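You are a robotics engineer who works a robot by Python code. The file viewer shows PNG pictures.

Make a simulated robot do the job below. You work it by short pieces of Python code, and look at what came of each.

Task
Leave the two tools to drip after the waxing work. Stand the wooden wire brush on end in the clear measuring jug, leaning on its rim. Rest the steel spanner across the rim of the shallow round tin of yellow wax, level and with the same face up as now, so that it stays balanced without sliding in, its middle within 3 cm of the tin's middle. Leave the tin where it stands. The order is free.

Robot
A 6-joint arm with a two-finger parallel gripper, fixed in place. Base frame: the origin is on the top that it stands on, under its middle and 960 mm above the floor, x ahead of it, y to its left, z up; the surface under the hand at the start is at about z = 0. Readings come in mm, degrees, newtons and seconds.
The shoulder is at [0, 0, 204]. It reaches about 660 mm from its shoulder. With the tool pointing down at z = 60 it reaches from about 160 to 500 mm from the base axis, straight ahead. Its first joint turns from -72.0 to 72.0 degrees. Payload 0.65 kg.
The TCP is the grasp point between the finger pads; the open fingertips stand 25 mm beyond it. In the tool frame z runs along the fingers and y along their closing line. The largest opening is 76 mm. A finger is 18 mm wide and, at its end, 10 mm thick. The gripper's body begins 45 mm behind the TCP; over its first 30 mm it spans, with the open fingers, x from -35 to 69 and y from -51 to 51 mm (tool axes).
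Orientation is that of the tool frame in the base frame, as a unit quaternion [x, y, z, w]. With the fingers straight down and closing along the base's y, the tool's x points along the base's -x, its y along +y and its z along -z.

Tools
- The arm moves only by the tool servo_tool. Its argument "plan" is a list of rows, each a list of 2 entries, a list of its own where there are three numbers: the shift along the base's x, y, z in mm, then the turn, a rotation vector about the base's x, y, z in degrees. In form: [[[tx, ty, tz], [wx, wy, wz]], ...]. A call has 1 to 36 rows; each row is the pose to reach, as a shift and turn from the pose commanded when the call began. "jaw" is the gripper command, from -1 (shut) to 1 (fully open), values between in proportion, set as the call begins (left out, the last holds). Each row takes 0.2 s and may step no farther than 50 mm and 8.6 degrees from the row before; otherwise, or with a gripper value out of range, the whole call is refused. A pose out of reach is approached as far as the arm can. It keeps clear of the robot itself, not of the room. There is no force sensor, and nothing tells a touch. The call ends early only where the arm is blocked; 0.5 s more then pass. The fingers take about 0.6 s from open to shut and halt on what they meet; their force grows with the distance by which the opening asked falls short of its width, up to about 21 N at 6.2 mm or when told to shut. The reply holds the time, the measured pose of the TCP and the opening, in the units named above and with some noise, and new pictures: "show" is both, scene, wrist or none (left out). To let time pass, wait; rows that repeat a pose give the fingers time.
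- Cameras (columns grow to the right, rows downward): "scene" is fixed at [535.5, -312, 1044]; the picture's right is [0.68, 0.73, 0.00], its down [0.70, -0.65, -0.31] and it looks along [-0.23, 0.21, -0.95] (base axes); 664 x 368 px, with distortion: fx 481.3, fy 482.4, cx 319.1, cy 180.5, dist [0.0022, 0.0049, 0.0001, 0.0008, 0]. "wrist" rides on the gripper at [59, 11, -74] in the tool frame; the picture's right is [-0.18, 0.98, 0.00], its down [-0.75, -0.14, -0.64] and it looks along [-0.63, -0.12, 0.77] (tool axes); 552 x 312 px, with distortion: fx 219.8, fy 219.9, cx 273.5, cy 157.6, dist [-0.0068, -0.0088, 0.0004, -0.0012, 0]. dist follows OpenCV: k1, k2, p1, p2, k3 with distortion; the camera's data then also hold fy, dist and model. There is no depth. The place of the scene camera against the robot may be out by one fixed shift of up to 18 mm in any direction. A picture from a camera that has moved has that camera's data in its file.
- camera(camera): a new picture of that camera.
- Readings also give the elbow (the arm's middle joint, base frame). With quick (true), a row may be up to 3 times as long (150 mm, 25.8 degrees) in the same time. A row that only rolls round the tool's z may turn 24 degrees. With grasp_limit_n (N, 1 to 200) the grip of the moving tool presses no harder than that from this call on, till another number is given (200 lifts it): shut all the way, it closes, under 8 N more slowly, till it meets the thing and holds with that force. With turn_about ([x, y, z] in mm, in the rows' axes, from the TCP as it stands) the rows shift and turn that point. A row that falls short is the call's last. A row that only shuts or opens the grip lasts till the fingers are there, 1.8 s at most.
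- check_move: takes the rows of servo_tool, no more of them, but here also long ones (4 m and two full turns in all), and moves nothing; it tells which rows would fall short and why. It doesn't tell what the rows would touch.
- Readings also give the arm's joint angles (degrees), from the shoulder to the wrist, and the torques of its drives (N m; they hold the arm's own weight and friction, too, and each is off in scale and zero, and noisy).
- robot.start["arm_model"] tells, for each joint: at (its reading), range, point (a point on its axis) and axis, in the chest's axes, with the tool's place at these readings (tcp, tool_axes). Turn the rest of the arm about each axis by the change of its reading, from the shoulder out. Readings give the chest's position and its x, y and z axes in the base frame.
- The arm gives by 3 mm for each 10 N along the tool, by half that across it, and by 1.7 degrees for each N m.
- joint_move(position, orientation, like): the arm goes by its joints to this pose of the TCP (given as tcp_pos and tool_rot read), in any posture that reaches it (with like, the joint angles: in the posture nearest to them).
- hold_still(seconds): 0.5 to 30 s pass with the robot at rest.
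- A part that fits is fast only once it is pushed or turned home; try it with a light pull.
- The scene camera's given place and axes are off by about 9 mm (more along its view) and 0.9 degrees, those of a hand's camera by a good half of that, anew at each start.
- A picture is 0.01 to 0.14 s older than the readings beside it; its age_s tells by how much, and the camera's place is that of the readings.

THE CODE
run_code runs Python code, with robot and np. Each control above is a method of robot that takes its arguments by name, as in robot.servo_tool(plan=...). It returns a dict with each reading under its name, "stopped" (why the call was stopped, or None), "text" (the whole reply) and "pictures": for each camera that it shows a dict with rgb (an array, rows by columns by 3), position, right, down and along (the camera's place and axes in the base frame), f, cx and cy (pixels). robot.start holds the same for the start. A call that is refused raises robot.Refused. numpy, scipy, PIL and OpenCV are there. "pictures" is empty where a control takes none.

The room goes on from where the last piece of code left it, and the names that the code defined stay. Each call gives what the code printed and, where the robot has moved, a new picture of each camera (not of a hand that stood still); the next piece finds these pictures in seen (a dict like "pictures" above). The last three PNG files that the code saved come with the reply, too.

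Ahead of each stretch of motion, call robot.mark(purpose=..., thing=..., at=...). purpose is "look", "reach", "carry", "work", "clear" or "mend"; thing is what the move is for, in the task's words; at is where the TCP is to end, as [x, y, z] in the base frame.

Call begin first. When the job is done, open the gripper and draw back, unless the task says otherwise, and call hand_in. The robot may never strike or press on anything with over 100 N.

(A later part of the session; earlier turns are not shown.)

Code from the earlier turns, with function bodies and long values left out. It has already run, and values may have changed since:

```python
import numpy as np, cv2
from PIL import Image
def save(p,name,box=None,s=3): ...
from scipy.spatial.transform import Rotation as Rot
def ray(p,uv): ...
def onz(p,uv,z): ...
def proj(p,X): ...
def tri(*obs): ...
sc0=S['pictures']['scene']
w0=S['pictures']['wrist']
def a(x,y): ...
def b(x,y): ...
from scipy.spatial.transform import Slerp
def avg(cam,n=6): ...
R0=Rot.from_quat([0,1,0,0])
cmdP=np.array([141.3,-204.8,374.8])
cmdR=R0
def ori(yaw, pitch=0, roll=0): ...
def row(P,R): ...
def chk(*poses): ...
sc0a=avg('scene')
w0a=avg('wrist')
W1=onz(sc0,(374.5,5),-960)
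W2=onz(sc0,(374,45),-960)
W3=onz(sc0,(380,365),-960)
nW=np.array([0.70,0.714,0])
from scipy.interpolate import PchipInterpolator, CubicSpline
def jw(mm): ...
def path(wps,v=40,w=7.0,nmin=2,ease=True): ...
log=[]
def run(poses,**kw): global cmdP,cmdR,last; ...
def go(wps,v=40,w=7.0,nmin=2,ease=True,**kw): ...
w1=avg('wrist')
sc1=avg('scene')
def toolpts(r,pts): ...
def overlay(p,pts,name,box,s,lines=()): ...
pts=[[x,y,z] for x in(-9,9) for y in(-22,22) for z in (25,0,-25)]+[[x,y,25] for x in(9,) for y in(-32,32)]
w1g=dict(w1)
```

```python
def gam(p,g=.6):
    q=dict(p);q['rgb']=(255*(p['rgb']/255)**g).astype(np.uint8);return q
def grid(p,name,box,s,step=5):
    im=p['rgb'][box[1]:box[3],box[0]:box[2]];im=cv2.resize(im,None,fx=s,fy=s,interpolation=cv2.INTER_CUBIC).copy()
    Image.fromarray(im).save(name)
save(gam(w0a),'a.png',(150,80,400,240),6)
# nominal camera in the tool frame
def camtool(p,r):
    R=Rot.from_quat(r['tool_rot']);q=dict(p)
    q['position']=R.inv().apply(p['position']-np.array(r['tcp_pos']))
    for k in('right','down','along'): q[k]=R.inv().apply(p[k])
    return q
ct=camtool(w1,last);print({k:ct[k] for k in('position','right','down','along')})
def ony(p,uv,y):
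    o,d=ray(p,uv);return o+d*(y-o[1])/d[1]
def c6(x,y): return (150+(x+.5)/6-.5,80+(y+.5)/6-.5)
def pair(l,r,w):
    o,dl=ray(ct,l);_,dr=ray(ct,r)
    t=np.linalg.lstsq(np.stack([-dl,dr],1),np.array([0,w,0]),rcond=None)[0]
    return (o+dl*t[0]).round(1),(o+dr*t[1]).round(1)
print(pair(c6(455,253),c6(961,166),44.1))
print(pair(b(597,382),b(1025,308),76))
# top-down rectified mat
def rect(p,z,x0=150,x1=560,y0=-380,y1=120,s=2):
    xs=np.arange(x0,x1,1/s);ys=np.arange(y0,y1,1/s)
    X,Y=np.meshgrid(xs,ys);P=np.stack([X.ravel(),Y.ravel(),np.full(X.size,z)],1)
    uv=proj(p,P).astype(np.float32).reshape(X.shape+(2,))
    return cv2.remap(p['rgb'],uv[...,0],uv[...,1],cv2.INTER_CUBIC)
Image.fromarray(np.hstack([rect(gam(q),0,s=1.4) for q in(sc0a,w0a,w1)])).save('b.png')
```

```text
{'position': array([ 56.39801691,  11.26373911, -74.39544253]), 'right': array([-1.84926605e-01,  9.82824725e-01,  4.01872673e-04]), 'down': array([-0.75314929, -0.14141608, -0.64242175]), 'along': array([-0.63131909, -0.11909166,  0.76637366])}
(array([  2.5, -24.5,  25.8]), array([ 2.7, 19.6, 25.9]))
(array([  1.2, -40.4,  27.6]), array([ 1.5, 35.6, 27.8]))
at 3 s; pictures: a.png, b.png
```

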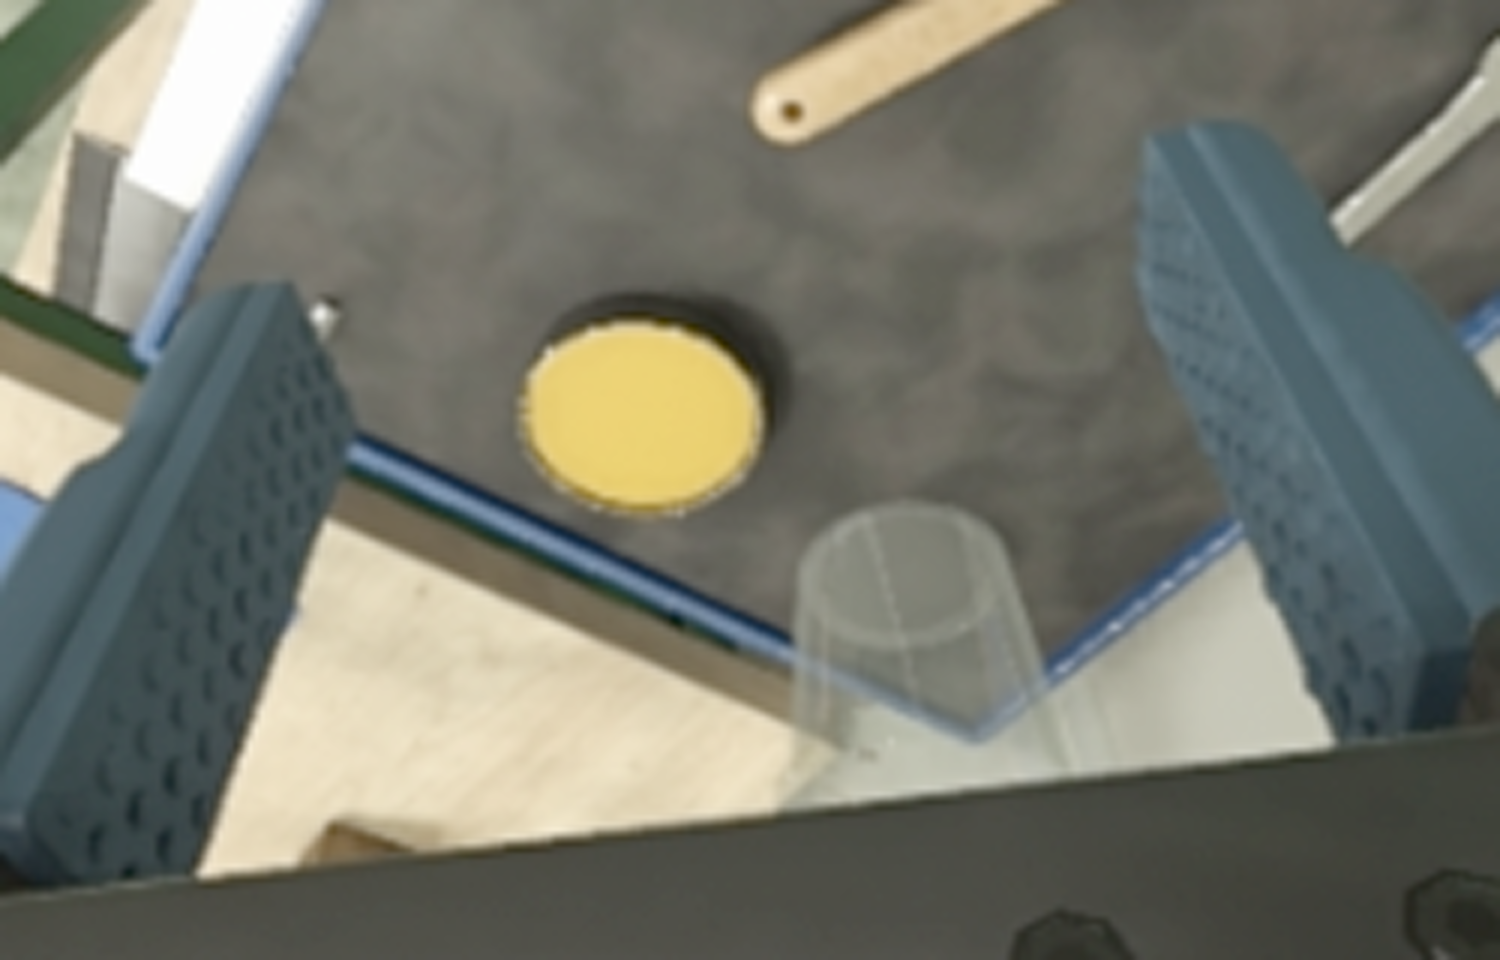

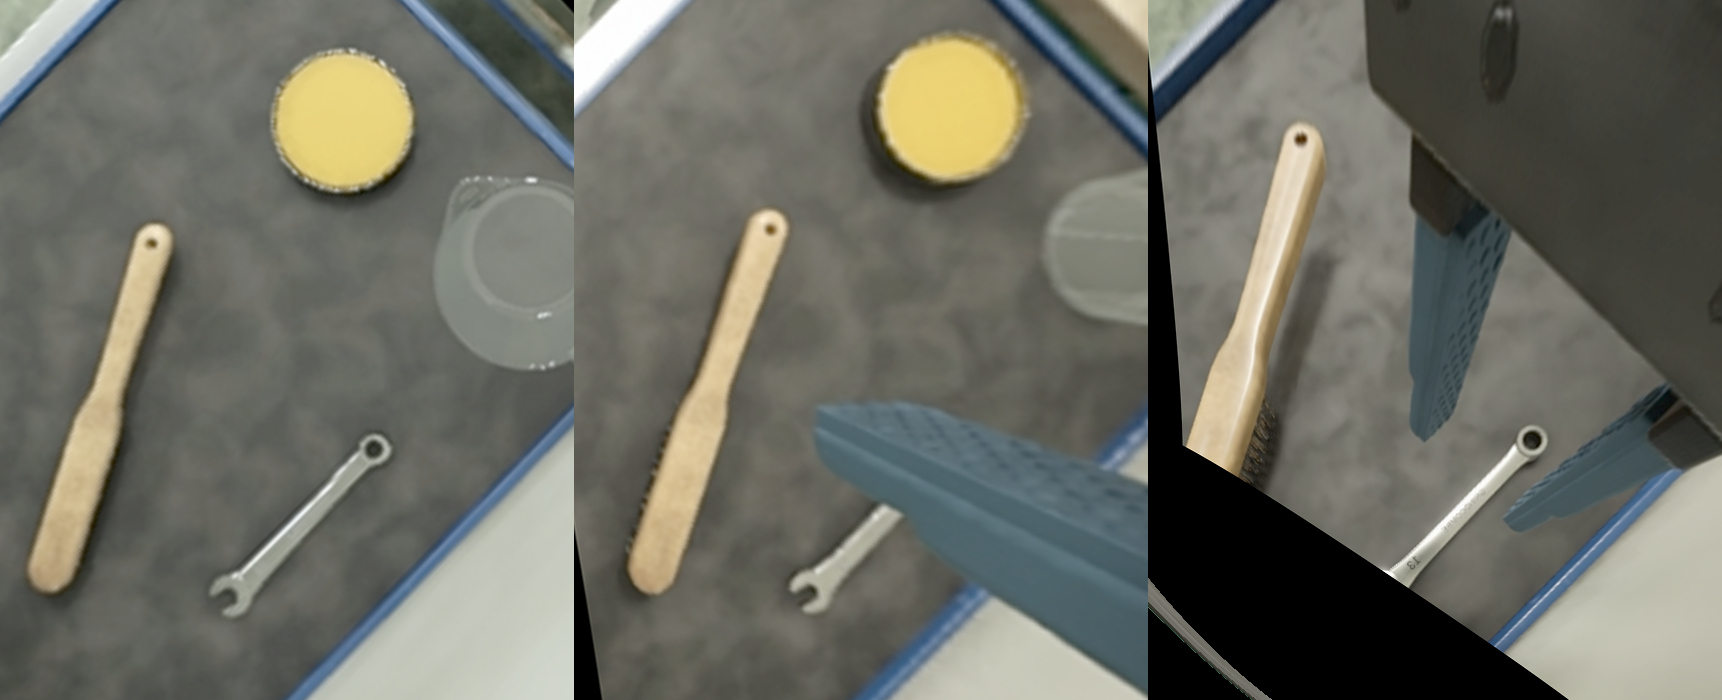

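```python
def avg(cam,n=6):
    rs=[robot.camera(camera=cam) for _ in range(n)];ps=[r['pictures'][cam] for r in rs]
    p=dict(ps[-1]);p['rgb']=np.mean([q['rgb'].astype(float) for q in ps],0).round().astype(np.uint8)
    for k in('position','right','down','along'): p[k]=np.mean([q[k] for q in ps],0)
    if 'tcp_pos' in rs[0]:
        p['tcp_pos']=np.mean([r['tcp_pos'] for r in rs],0);p['tool_rot']=Rot.from_quat([r['tool_rot'] for r in rs]).mean().as_quat();p['width']=np.mean([r['width'] for r in rs])
    return p
for i in range(4):
    r=robot.camera(camera='wrist');print({k:v for k,v in r.items() if k not in('pictures','text')},r['pictures']['wrist']['position'])
print(r['text'])
```

```text
{'stopped': None, 'taken': ''} [325.3  48.4 177.9]
{'stopped': None, 'taken': ''} [325.3  48.4 177.9]
{'stopped': None, 'taken': ''} [325.3  48.4 177.9]
{'stopped': None, 'taken': ''} [325.3  48.4 177.9]
taken
at 3 s; pictures: none, as the robot has not moved
```

```python
go([([365.5,-2.5,48],ori(-45.7))],v=30)
w2=avg('wrist');r2=last
ct2=camtool(w2,last);print(ct2['position'])
save(gam(w2,.8),'a.png',(150,0,400,240),5)
```

```text
t 4.3 stopped None tcp [364.7, -3.0, 48.4] err [-0.8 -0.5  0.4] rot err [-0.04 -0.11  0.16] w 44.1 
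 q [0.5, 39.5, 0.0, 136.6, -0.1, 90.0, 45.0] tq [-0.44, -7.08, -0.23, -3.25, 0.01, -0.08, 0.04]
[ 58.65598457  10.39255311 -72.60027764]
at 4 s; pictures: scene, wrist, a.png
```

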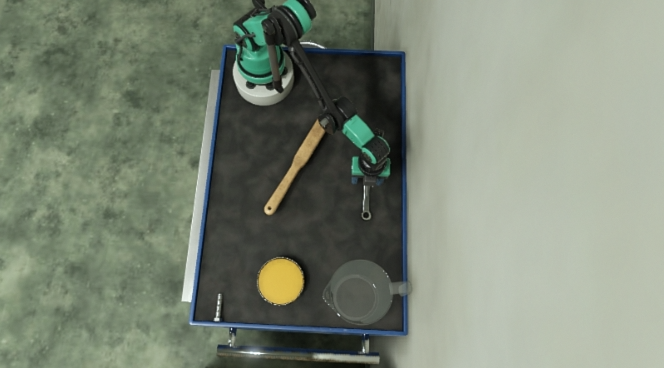

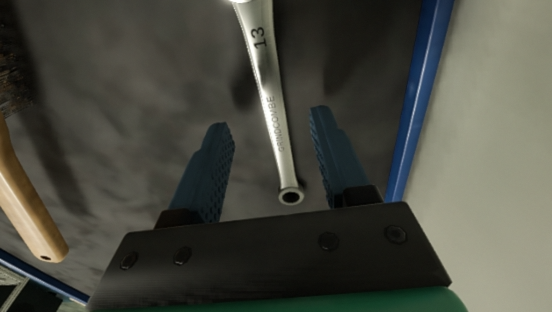

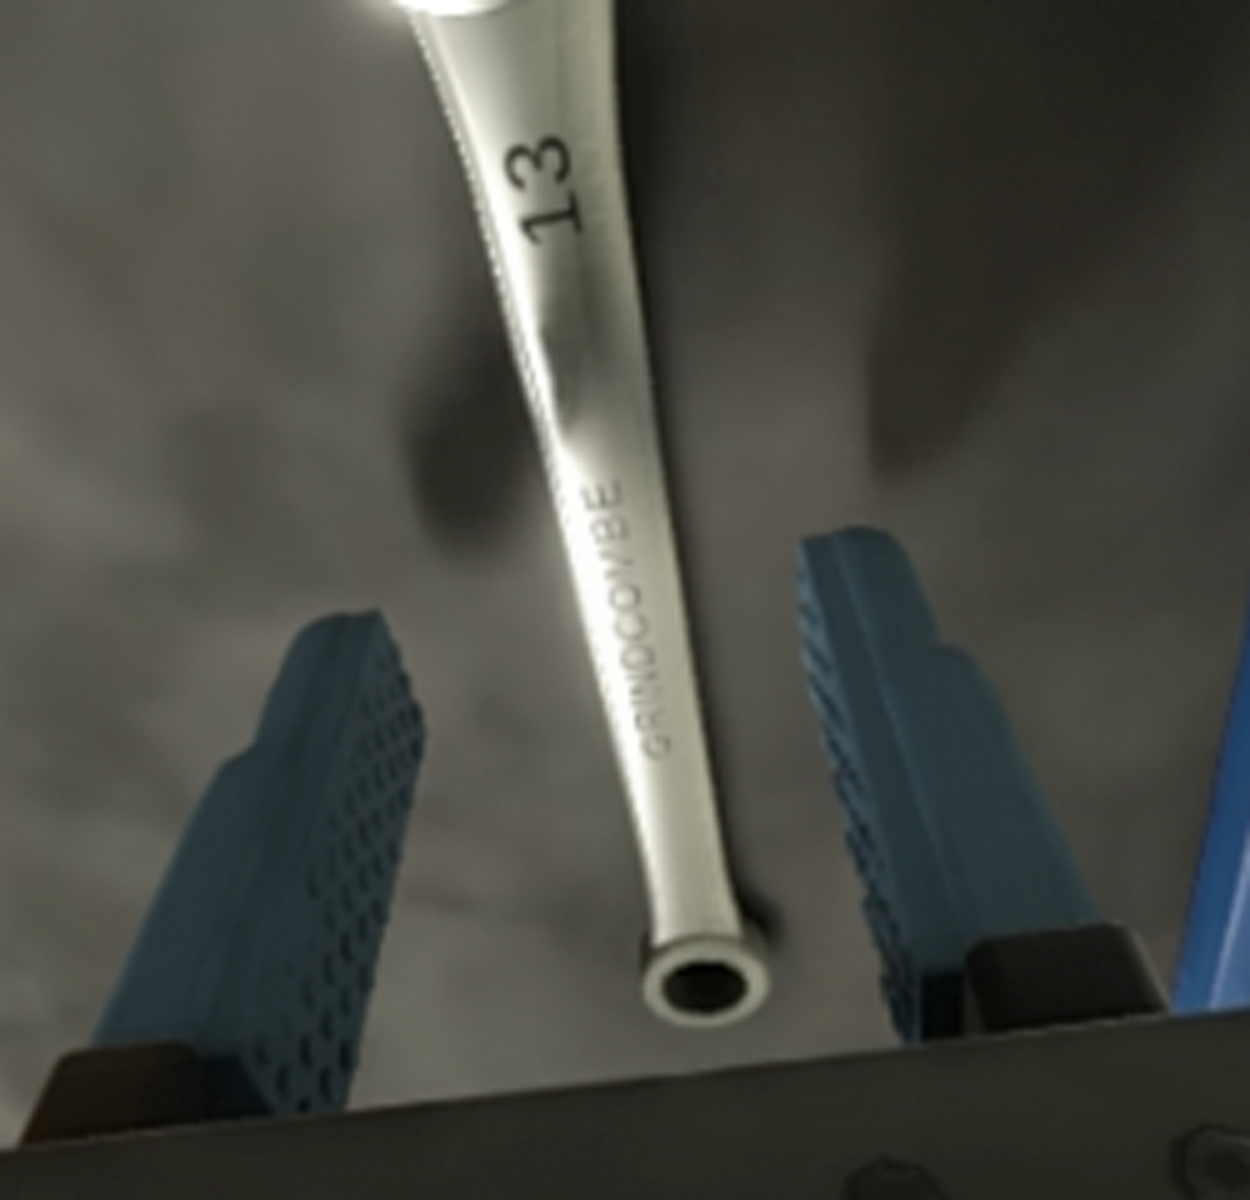

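```python
CT=dict(ct);CT['position']=np.array([58.8,10.8,-73.7])
ax=np.array([(ct[k]+ct2[k])/2 for k in('right','down','along')]);U,_,Vt=np.linalg.svd(ax);ax=U@Vt
CT['right'],CT['down'],CT['along']=ax
def mk(p,P,R,C=None):
    C=C or CT;q=dict(p);q['position']=np.array(P)+R.apply(C['position'])
    for k in('right','down','along'): q[k]=R.apply(C[k])
    q['P']=np.array(P,float);q['R']=R;return q
W0=mk(w0a,[141.3,-204.8,374.8],R0);W1=mk(w1,[357.8,0,104.5],ori(-45.5));W2=mk(w2,[365.3,-2.7,47.8],ori(-45.7))
print(w1['position'],W1['position'],w2['position'],W2['position'])
def c7(x,y): return (230+(x+.5)/7-.5,(y+.5)/7-.5)
def c5(x,y): return (150+(x+.5)/5-.5,(y+.5)/5-.5)
for n,u1,u2 in [('3',(270,172),(537,158)),('1',(280,238),(550,224)),('E',(327,520),(601,494)),('G',(380,808),(656,742)),('ring',(429,1105),(707,985))]:
    X,e=tri((W1,c7(*u1)),(W2,c5(*u2)));print(n,X,e,'tool',W2['R'].inv().apply(X-W2['P']).round(1))
for l,r in [((468,180),(621,180)),((535,420),(657,420)),((590,640),(693,640)),((640,840),(722,840))]:
    L,R_=onz(W2,c5(*l),3),onz(W2,c5(*r),3);print(W2['R'].inv().apply((L+R_)/2-W2['P']).round(1),np.linalg.norm(L-R_).round(1))
ct=CT
print(pair(c6(455,253),c6(961,166),44.1),pair(c6(510,385),c6(962,293),44.1))
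print(pair(c6(289,283),c6(1146,137),76),pair(c6(355,420),c6(1139,285),76))
print('hole',tri((W0,b(846,296)),(W1,b(279,625)),(W2,(47,258))))
```

```text
[325.3  48.4 177.9] [324.28964011  49.50894646 178.2       ] [330.9  46.2 120.9] [331.96266274  46.92561782 121.5       ]
3 [336.7  24.3  -2.9] [0.5, 0.5] tool [39.3 -1.6 50.7]
1 [340.6  20.6   0.8] [0.5, 0.5] tool [33.9 -1.4 47. ]
E [359.1   1.8   7.9] [0.3, 0.3] tool [ 7.6 -1.3 39.9]
G [386.  -25.6   3.6] [0.2, 0.2] tool [-30.8  -1.2  44.2]
ring [419.4 -59.8   6.4] [0.4, 0.4] tool [-78.7  -1.2  41.4]
[37.8 -0.6 44.8] 14.7
[13.8 -0.3 44.8] 13.4
[-15.   -0.3  44.8] 13.0
[-49.8  -0.5  44.8] 12.0
(array([  4.9, -25. ,  26.5]), array([ 5.1, 19.1, 26.6])) (array([-11.7, -25.5,  29.4]), array([-9.9, 18.5, 30.6]))
(array([  3.8, -41.3,  28.2]), array([ 4.1, 34.7, 28.4])) (array([-12.5, -41.5,  28.8]), array([-11.4,  34.5,  29.6]))
hole (array([ 272.5, -213.2,   36.2]), [0.7, 1.3, 0.7])
at 4 s; pictures: none, as the robot has not moved
```

```python
G=np.array([366.8,-1.5,26.0])
go([(G,ori(-45.7))],v=12,nmin=3,ease=False)
w3=avg('wrist',3)
run([(cmdP,cmdR)],jaw=-1)
w4=avg('wrist')
save(gam(w3,.8),'a.png',(150,0,400,240),4)
save(gam(w4,.8),'b.png',(150,0,400,240),4)
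```

```text
t 5.4 stopped None tcp [367.0, -1.8, 27.4] err [ 0.2 -0.3  1.4] rot err [-0.11  0.04  0.16] w 44.1 
 q [0.2, 44.4, 0.0, 140.7, -0.1, 90.0, 45.3] tq [-0.17, -6.59, -0.16, -2.9, 0.0, -0.03, -0.01]
t 6.4 stopped None tcp [367.0, -1.9, 27.2] err [ 0.2 -0.4  1.2] rot err [-0.15 -0.06  0.16] w 12.8 
 q [0.2, 44.4, 0.0, 140.7, -0.1, 90.0, 45.3] tq [-0.16, -6.81, -0.29, -2.77, -0.01, -0.08, 0.01]
at 6 s; pictures: scene, wrist, a.png, b.png
```

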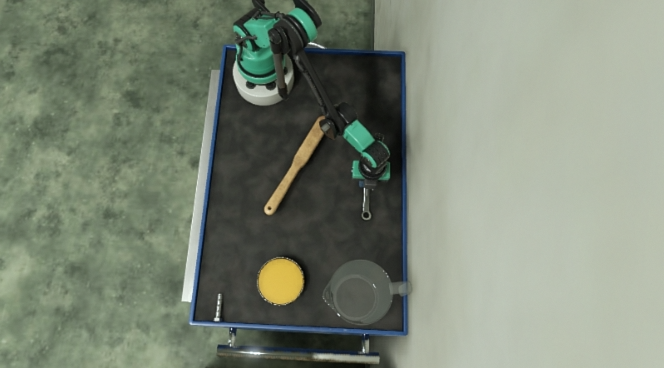

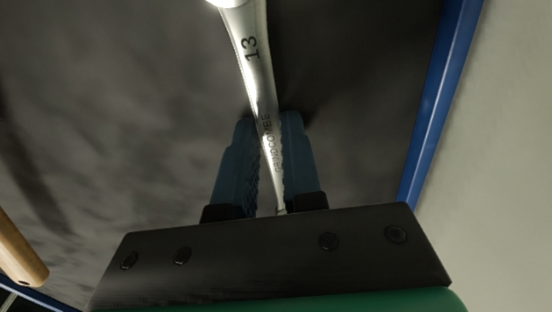

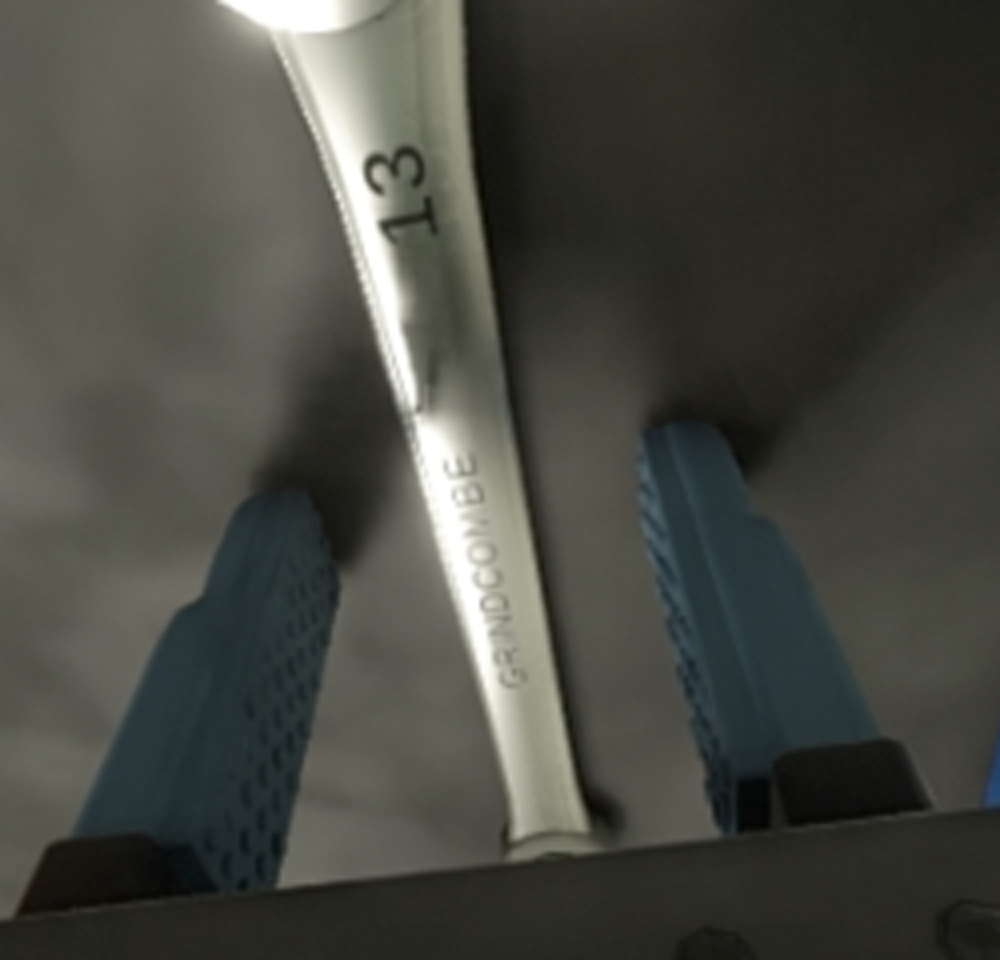

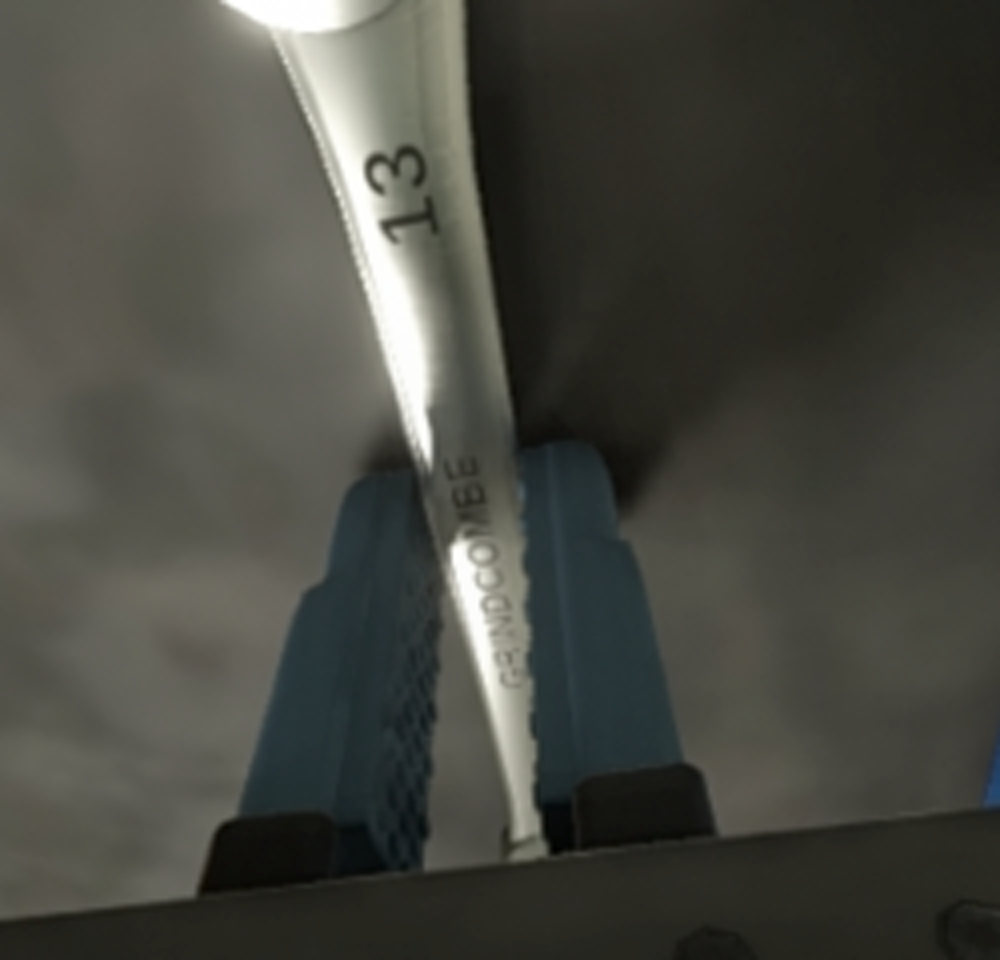

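```python
robot.mark(purpose='carry',thing='steel spanner',at=[399,-295,55])
Rs_=ori(-45.7)
go([([366.5,-3,55],Rs_),([358,-50,100],Rs_),([352,-160,110],Rs_),([368,-255,100],Rs_)],v=30)
w5=avg('wrist');sc5=avg('scene');W5=mk(w5,cmdP,cmdR);print(w5['position'],W5['position'])
save(gam(w5,.8),'a.png',None,3)
save(sc5,'b.png',(220,170,420,340),6)
```

```text
t 9.4 stopped None tcp [368.1, -254.0, 101.0] err [0.1 1.  1. ] rot err [-0.04 -0.11  0.16] w 0.0 
 q [34.7, 51.8, 0.0, 107.8, 0.0, 90.0, 10.9] tq [-0.36, -8.83, -0.25, -3.66, -0.04, -0.12, 0.0]
[ 334.2 -204.5  175. ] [ 334.66266274 -205.37438218  173.7       ]
at 9 s; pictures: scene, wrist, a.png, b.png
```

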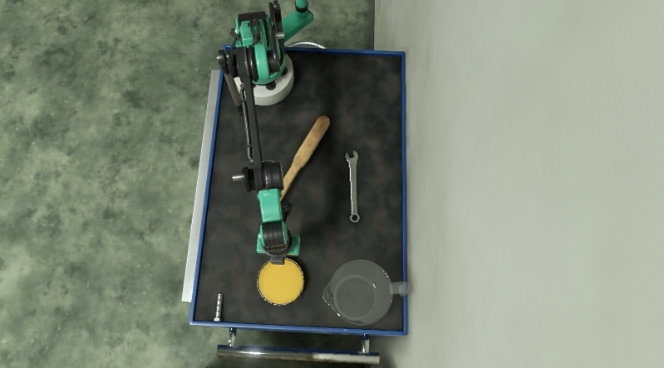

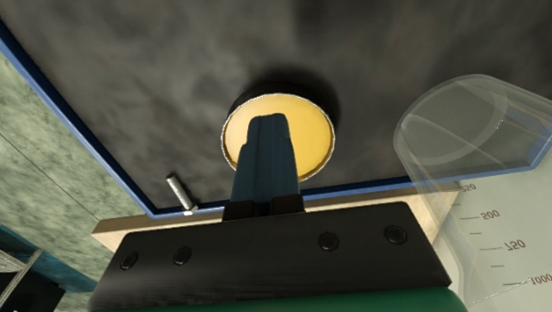

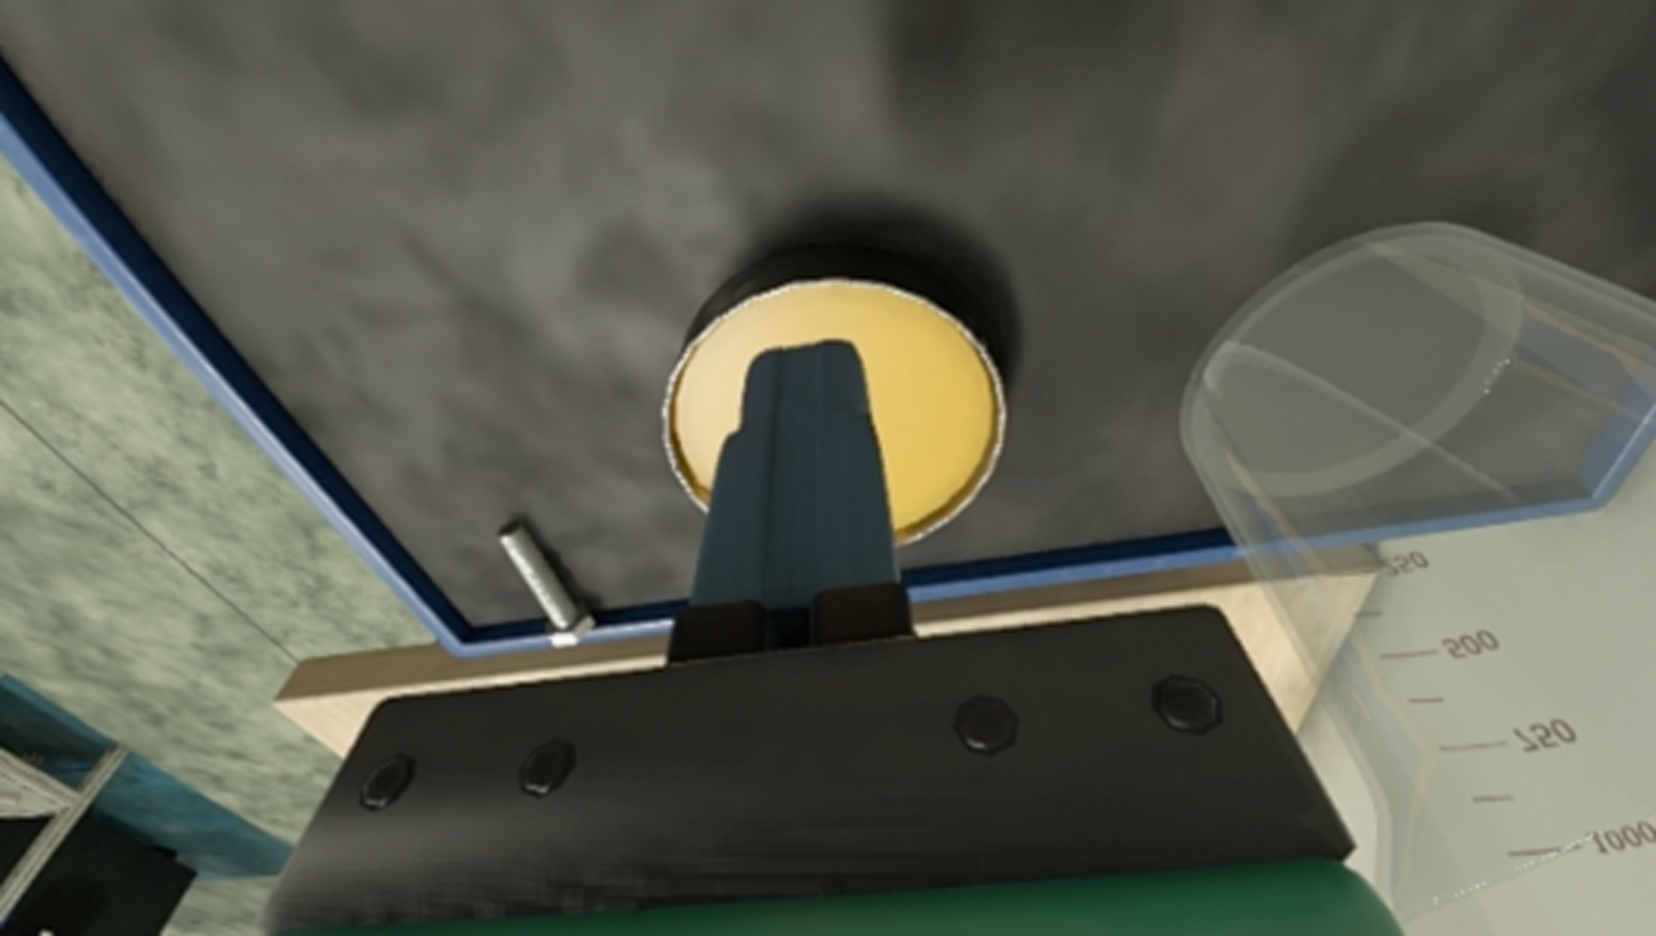

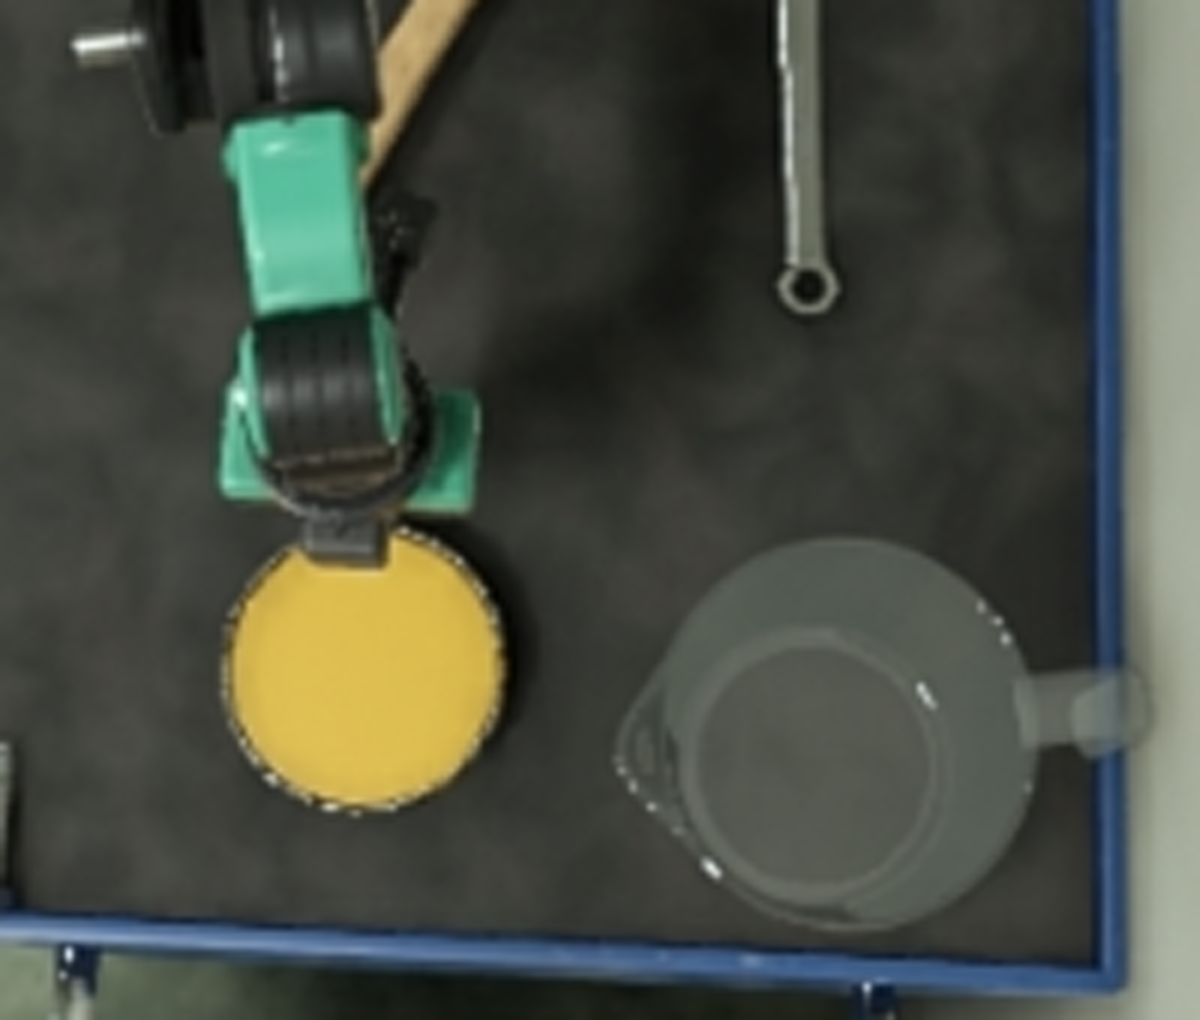

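```python
A=cv2.resize(sc0a['rgb'][140:230,345:390],None,fx=12,fy=12,interpolation=cv2.INTER_CUBIC)
B=cv2.resize(sc5['rgb'][140:230,330:375],None,fx=12,fy=12,interpolation=cv2.INTER_CUBIC)
Image.fromarray(np.hstack([A,B])).save('a.png')
save(gam(w5,.7),'b.png',(210,70,350,195),9)
save(gam(w4,.5),'c.png',(225,85,320,170),12)
```

```text
at 9 s; pictures: a.png, b.png, c.png
```

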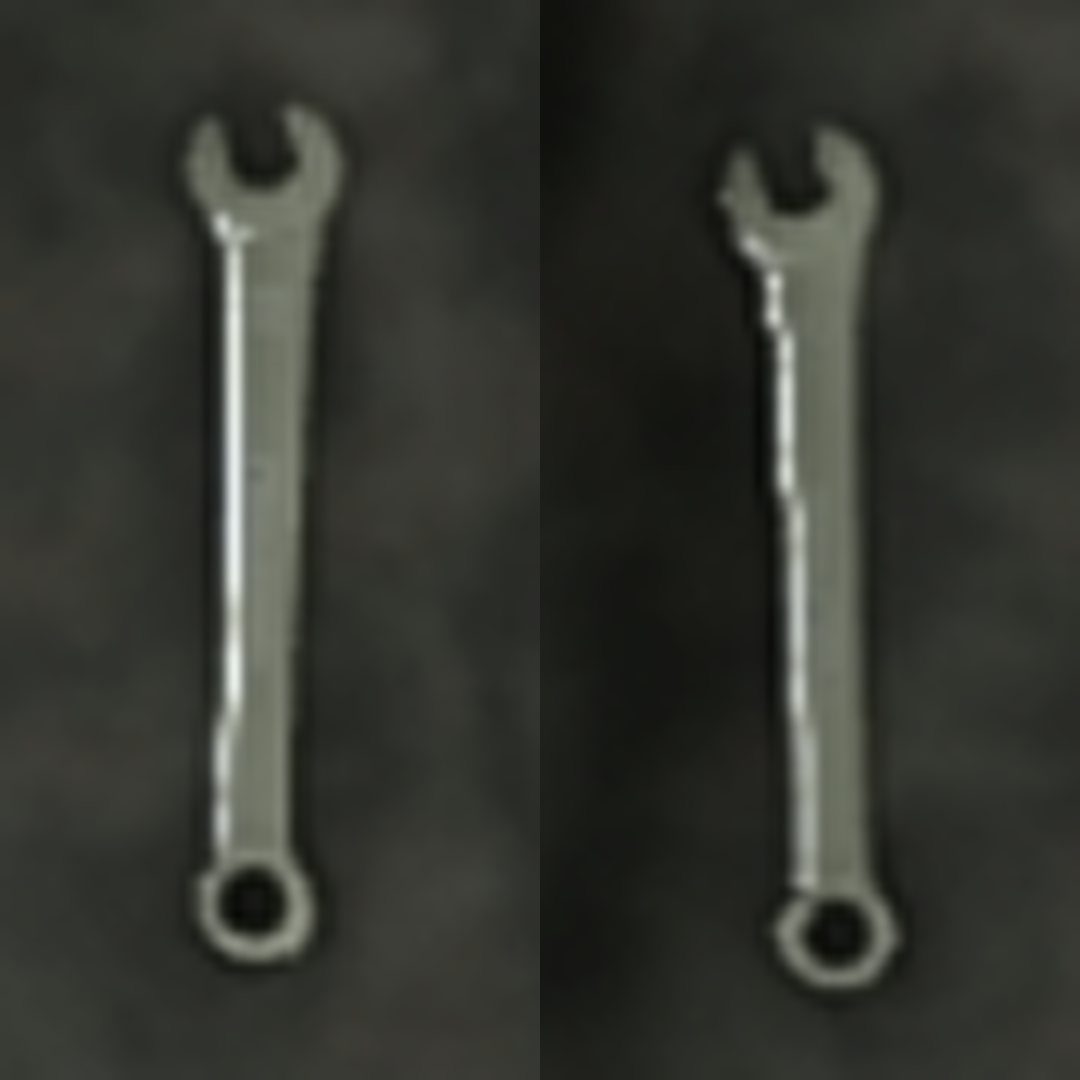

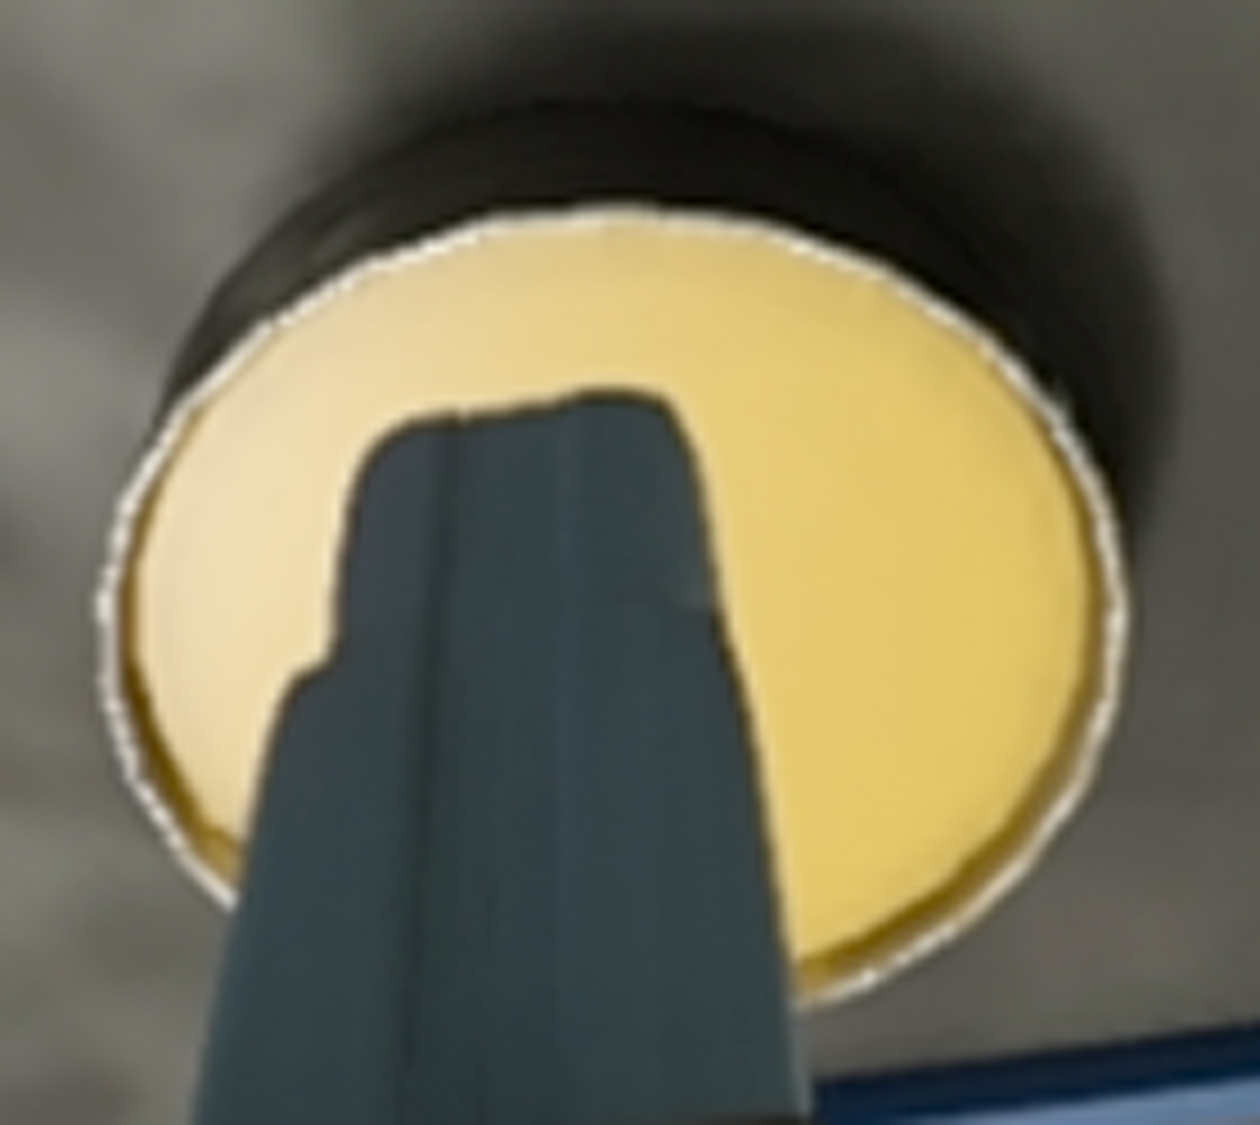

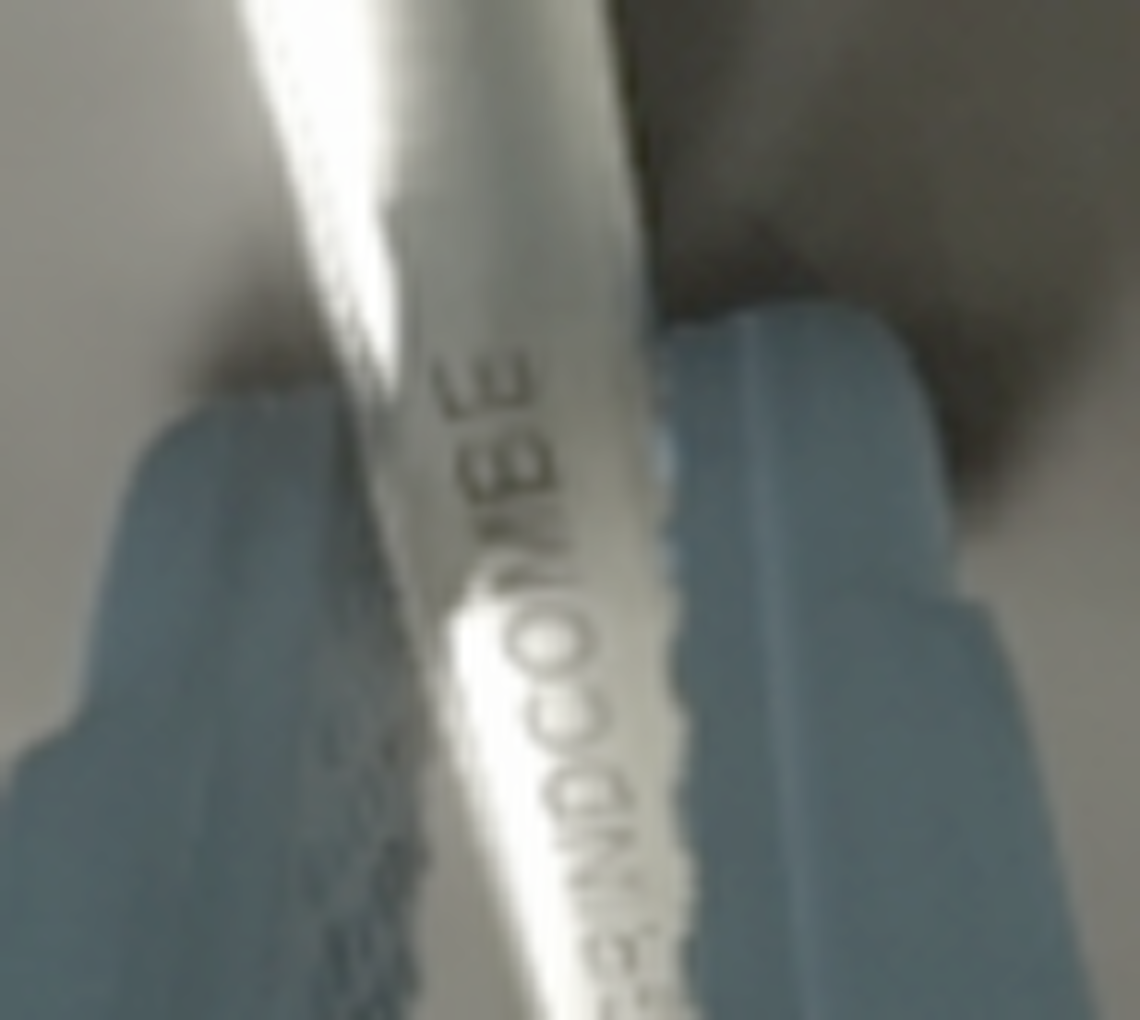

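```python
def cA(x,y): return (345+(x+.5)/12-.5,140+(y+.5)/12-.5)
def cB(x,y): return (330+(x-540+.5)/12-.5,140+(y+.5)/12-.5)
r0_,j0_=onz(sc0,cA(255,903),4),onz(sc0,cA(264,186),4)
r1_,j1_=onz(sc0,cB(837,935),4),onz(sc0,cB(800,214),4)
a0=np.degrees(np.arctan2(*(r0_-j0_)[[1,0]]));a1=np.degrees(np.arctan2(*(r1_-j1_)[[1,0]]))
print(r0_,j0_,r1_,j1_,a0,a1)
G2=Rot.from_euler('z',a1-a0,degrees=True).apply(np.array([366.9,-1.8,4])-(r0_+j0_)/2)+(r1_+j1_)/2
yaw2=-45.6+a1-a0;print(G2,yaw2)
robot.mark(purpose='mend',thing='steel spanner',at=[float(G2[0]),float(G2[1]),25])
go([([352,-150,105],ori((yaw2-45.7)/2)),([G2[0],G2[1]-12,75],ori(yaw2)),([G2[0],G2[1],42],ori(yaw2))],v=38,jaw=jw(36))
w6=avg('wrist');W6=mk(w6,cmdP,cmdR);print(w6['position'],W6['position'])
save(gam(w6,.8),'a.png',(150,0,400,240),5)
```

```text
[417.58988465 -60.11323821   4.        ] [318.17074333  40.91104038   4.        ] [404.50607804 -83.01143041   4.        ] [298.1065774   11.00679735   4.        ] -45.458810895447954 -41.464912095603715
[349.78504598 -28.28844191   4.        ] -41.60610120015576
t 11.7 stopped None tcp [350.4, -28.1, 41.2] err [ 0.6  0.2 -0.8] rot err [-0.08 -0.21  0.02] w 36.1 
 q [4.6, 37.8, 0.0, 140.6, -0.1, 89.7, 37.0] tq [0.29, -6.1, -0.19, -2.67, 0.07, -0.04, -0.05]
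[313.   18.8 115.2] [312.98993866  18.8305572  115.7       ]
at 12 s; pictures: scene, wrist, a.png
```

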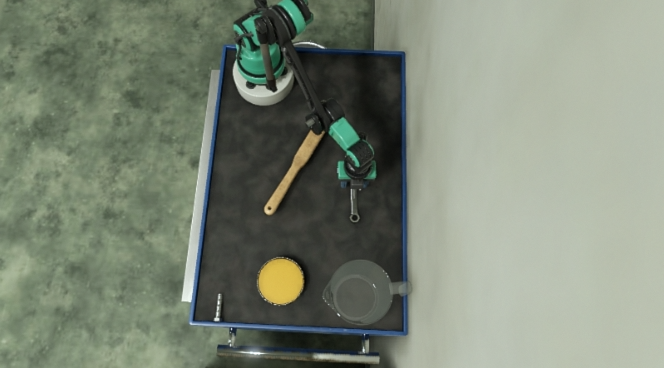

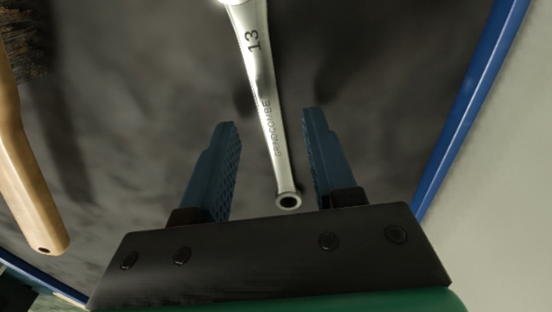

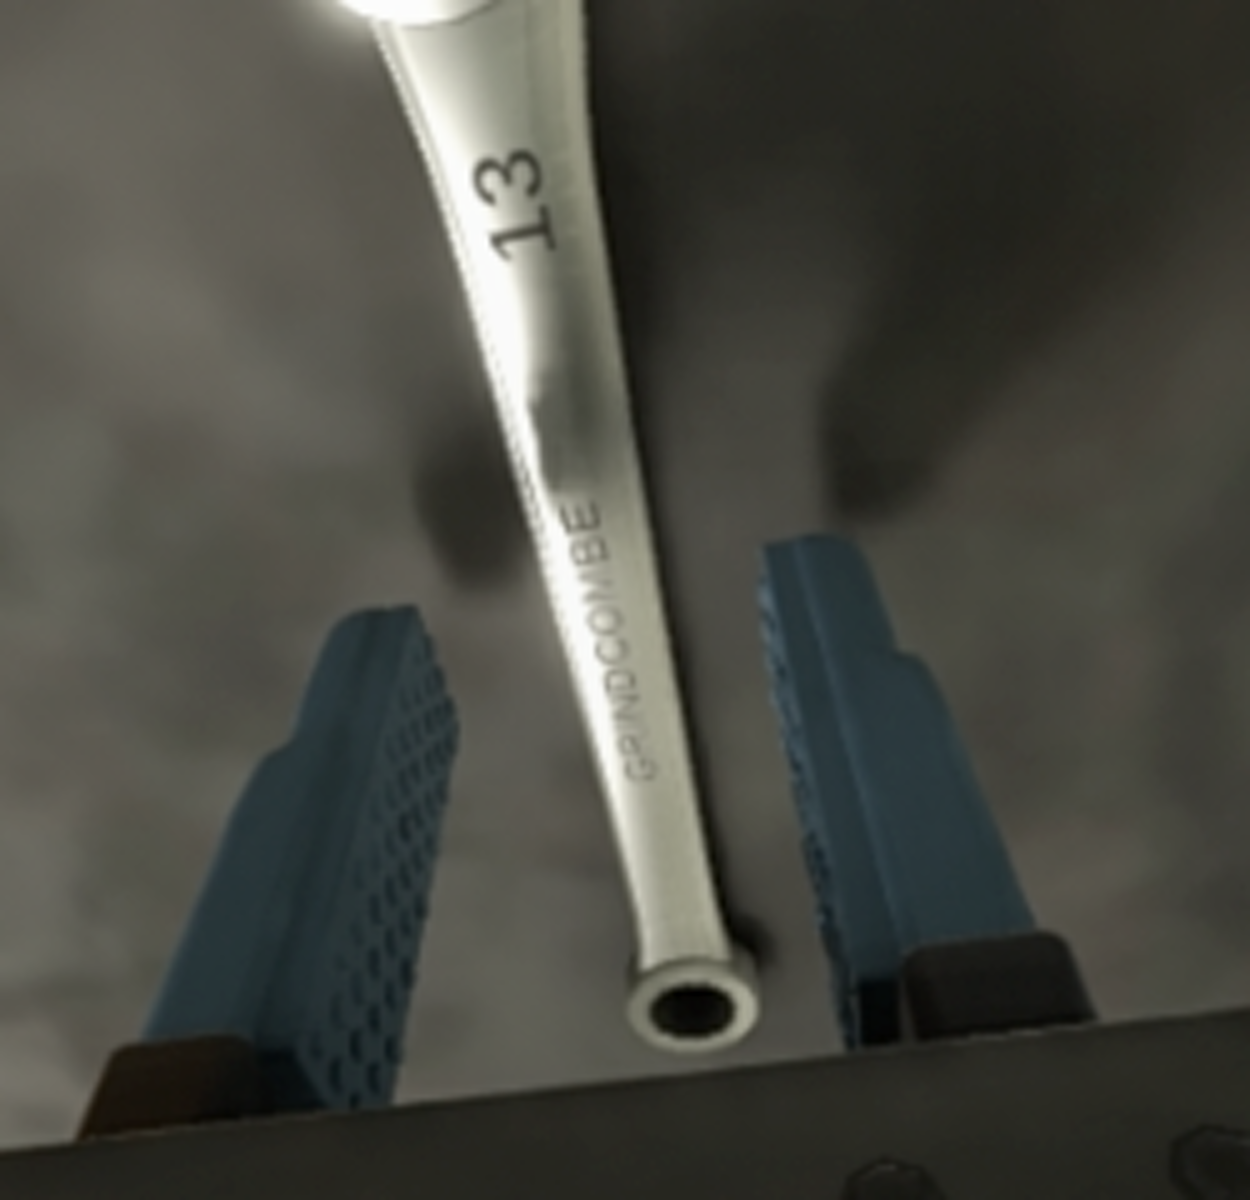

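```python
Rs_=ori(yaw2)
g=np.array([G2[0],G2[1],23.8])+Rs_.apply([2,0,0])
go([(g,Rs_)],v=8,nmin=3,ease=False)
w7=avg('wrist');print(w7['position'],mk(w7,cmdP,cmdR)['position'], w3['position'])
save(gam(w7,.6),'a.png',(200,70,350,190),7)
save(gam(w3,.6),'b.png',(200,70,350,190),7)
```

```text
t 12.8 stopped None tcp [348.3, -26.4, 25.3] err [0.  0.6 1.5] rot err [-0.15 -0.07  0.02] w 36.1 
 q [4.3, 41.6, 0.0, 144.4, -0.1, 89.8, 37.3] tq [-0.11, -5.95, -0.16, -2.15, 0.01, -0.17, -0.02]
[312.8  19.9  99.3] [311.49448389  20.15856888  97.5       ] [333.   47.3 100.3]
at 13 s; pictures: scene, wrist, a.png, b.png
```

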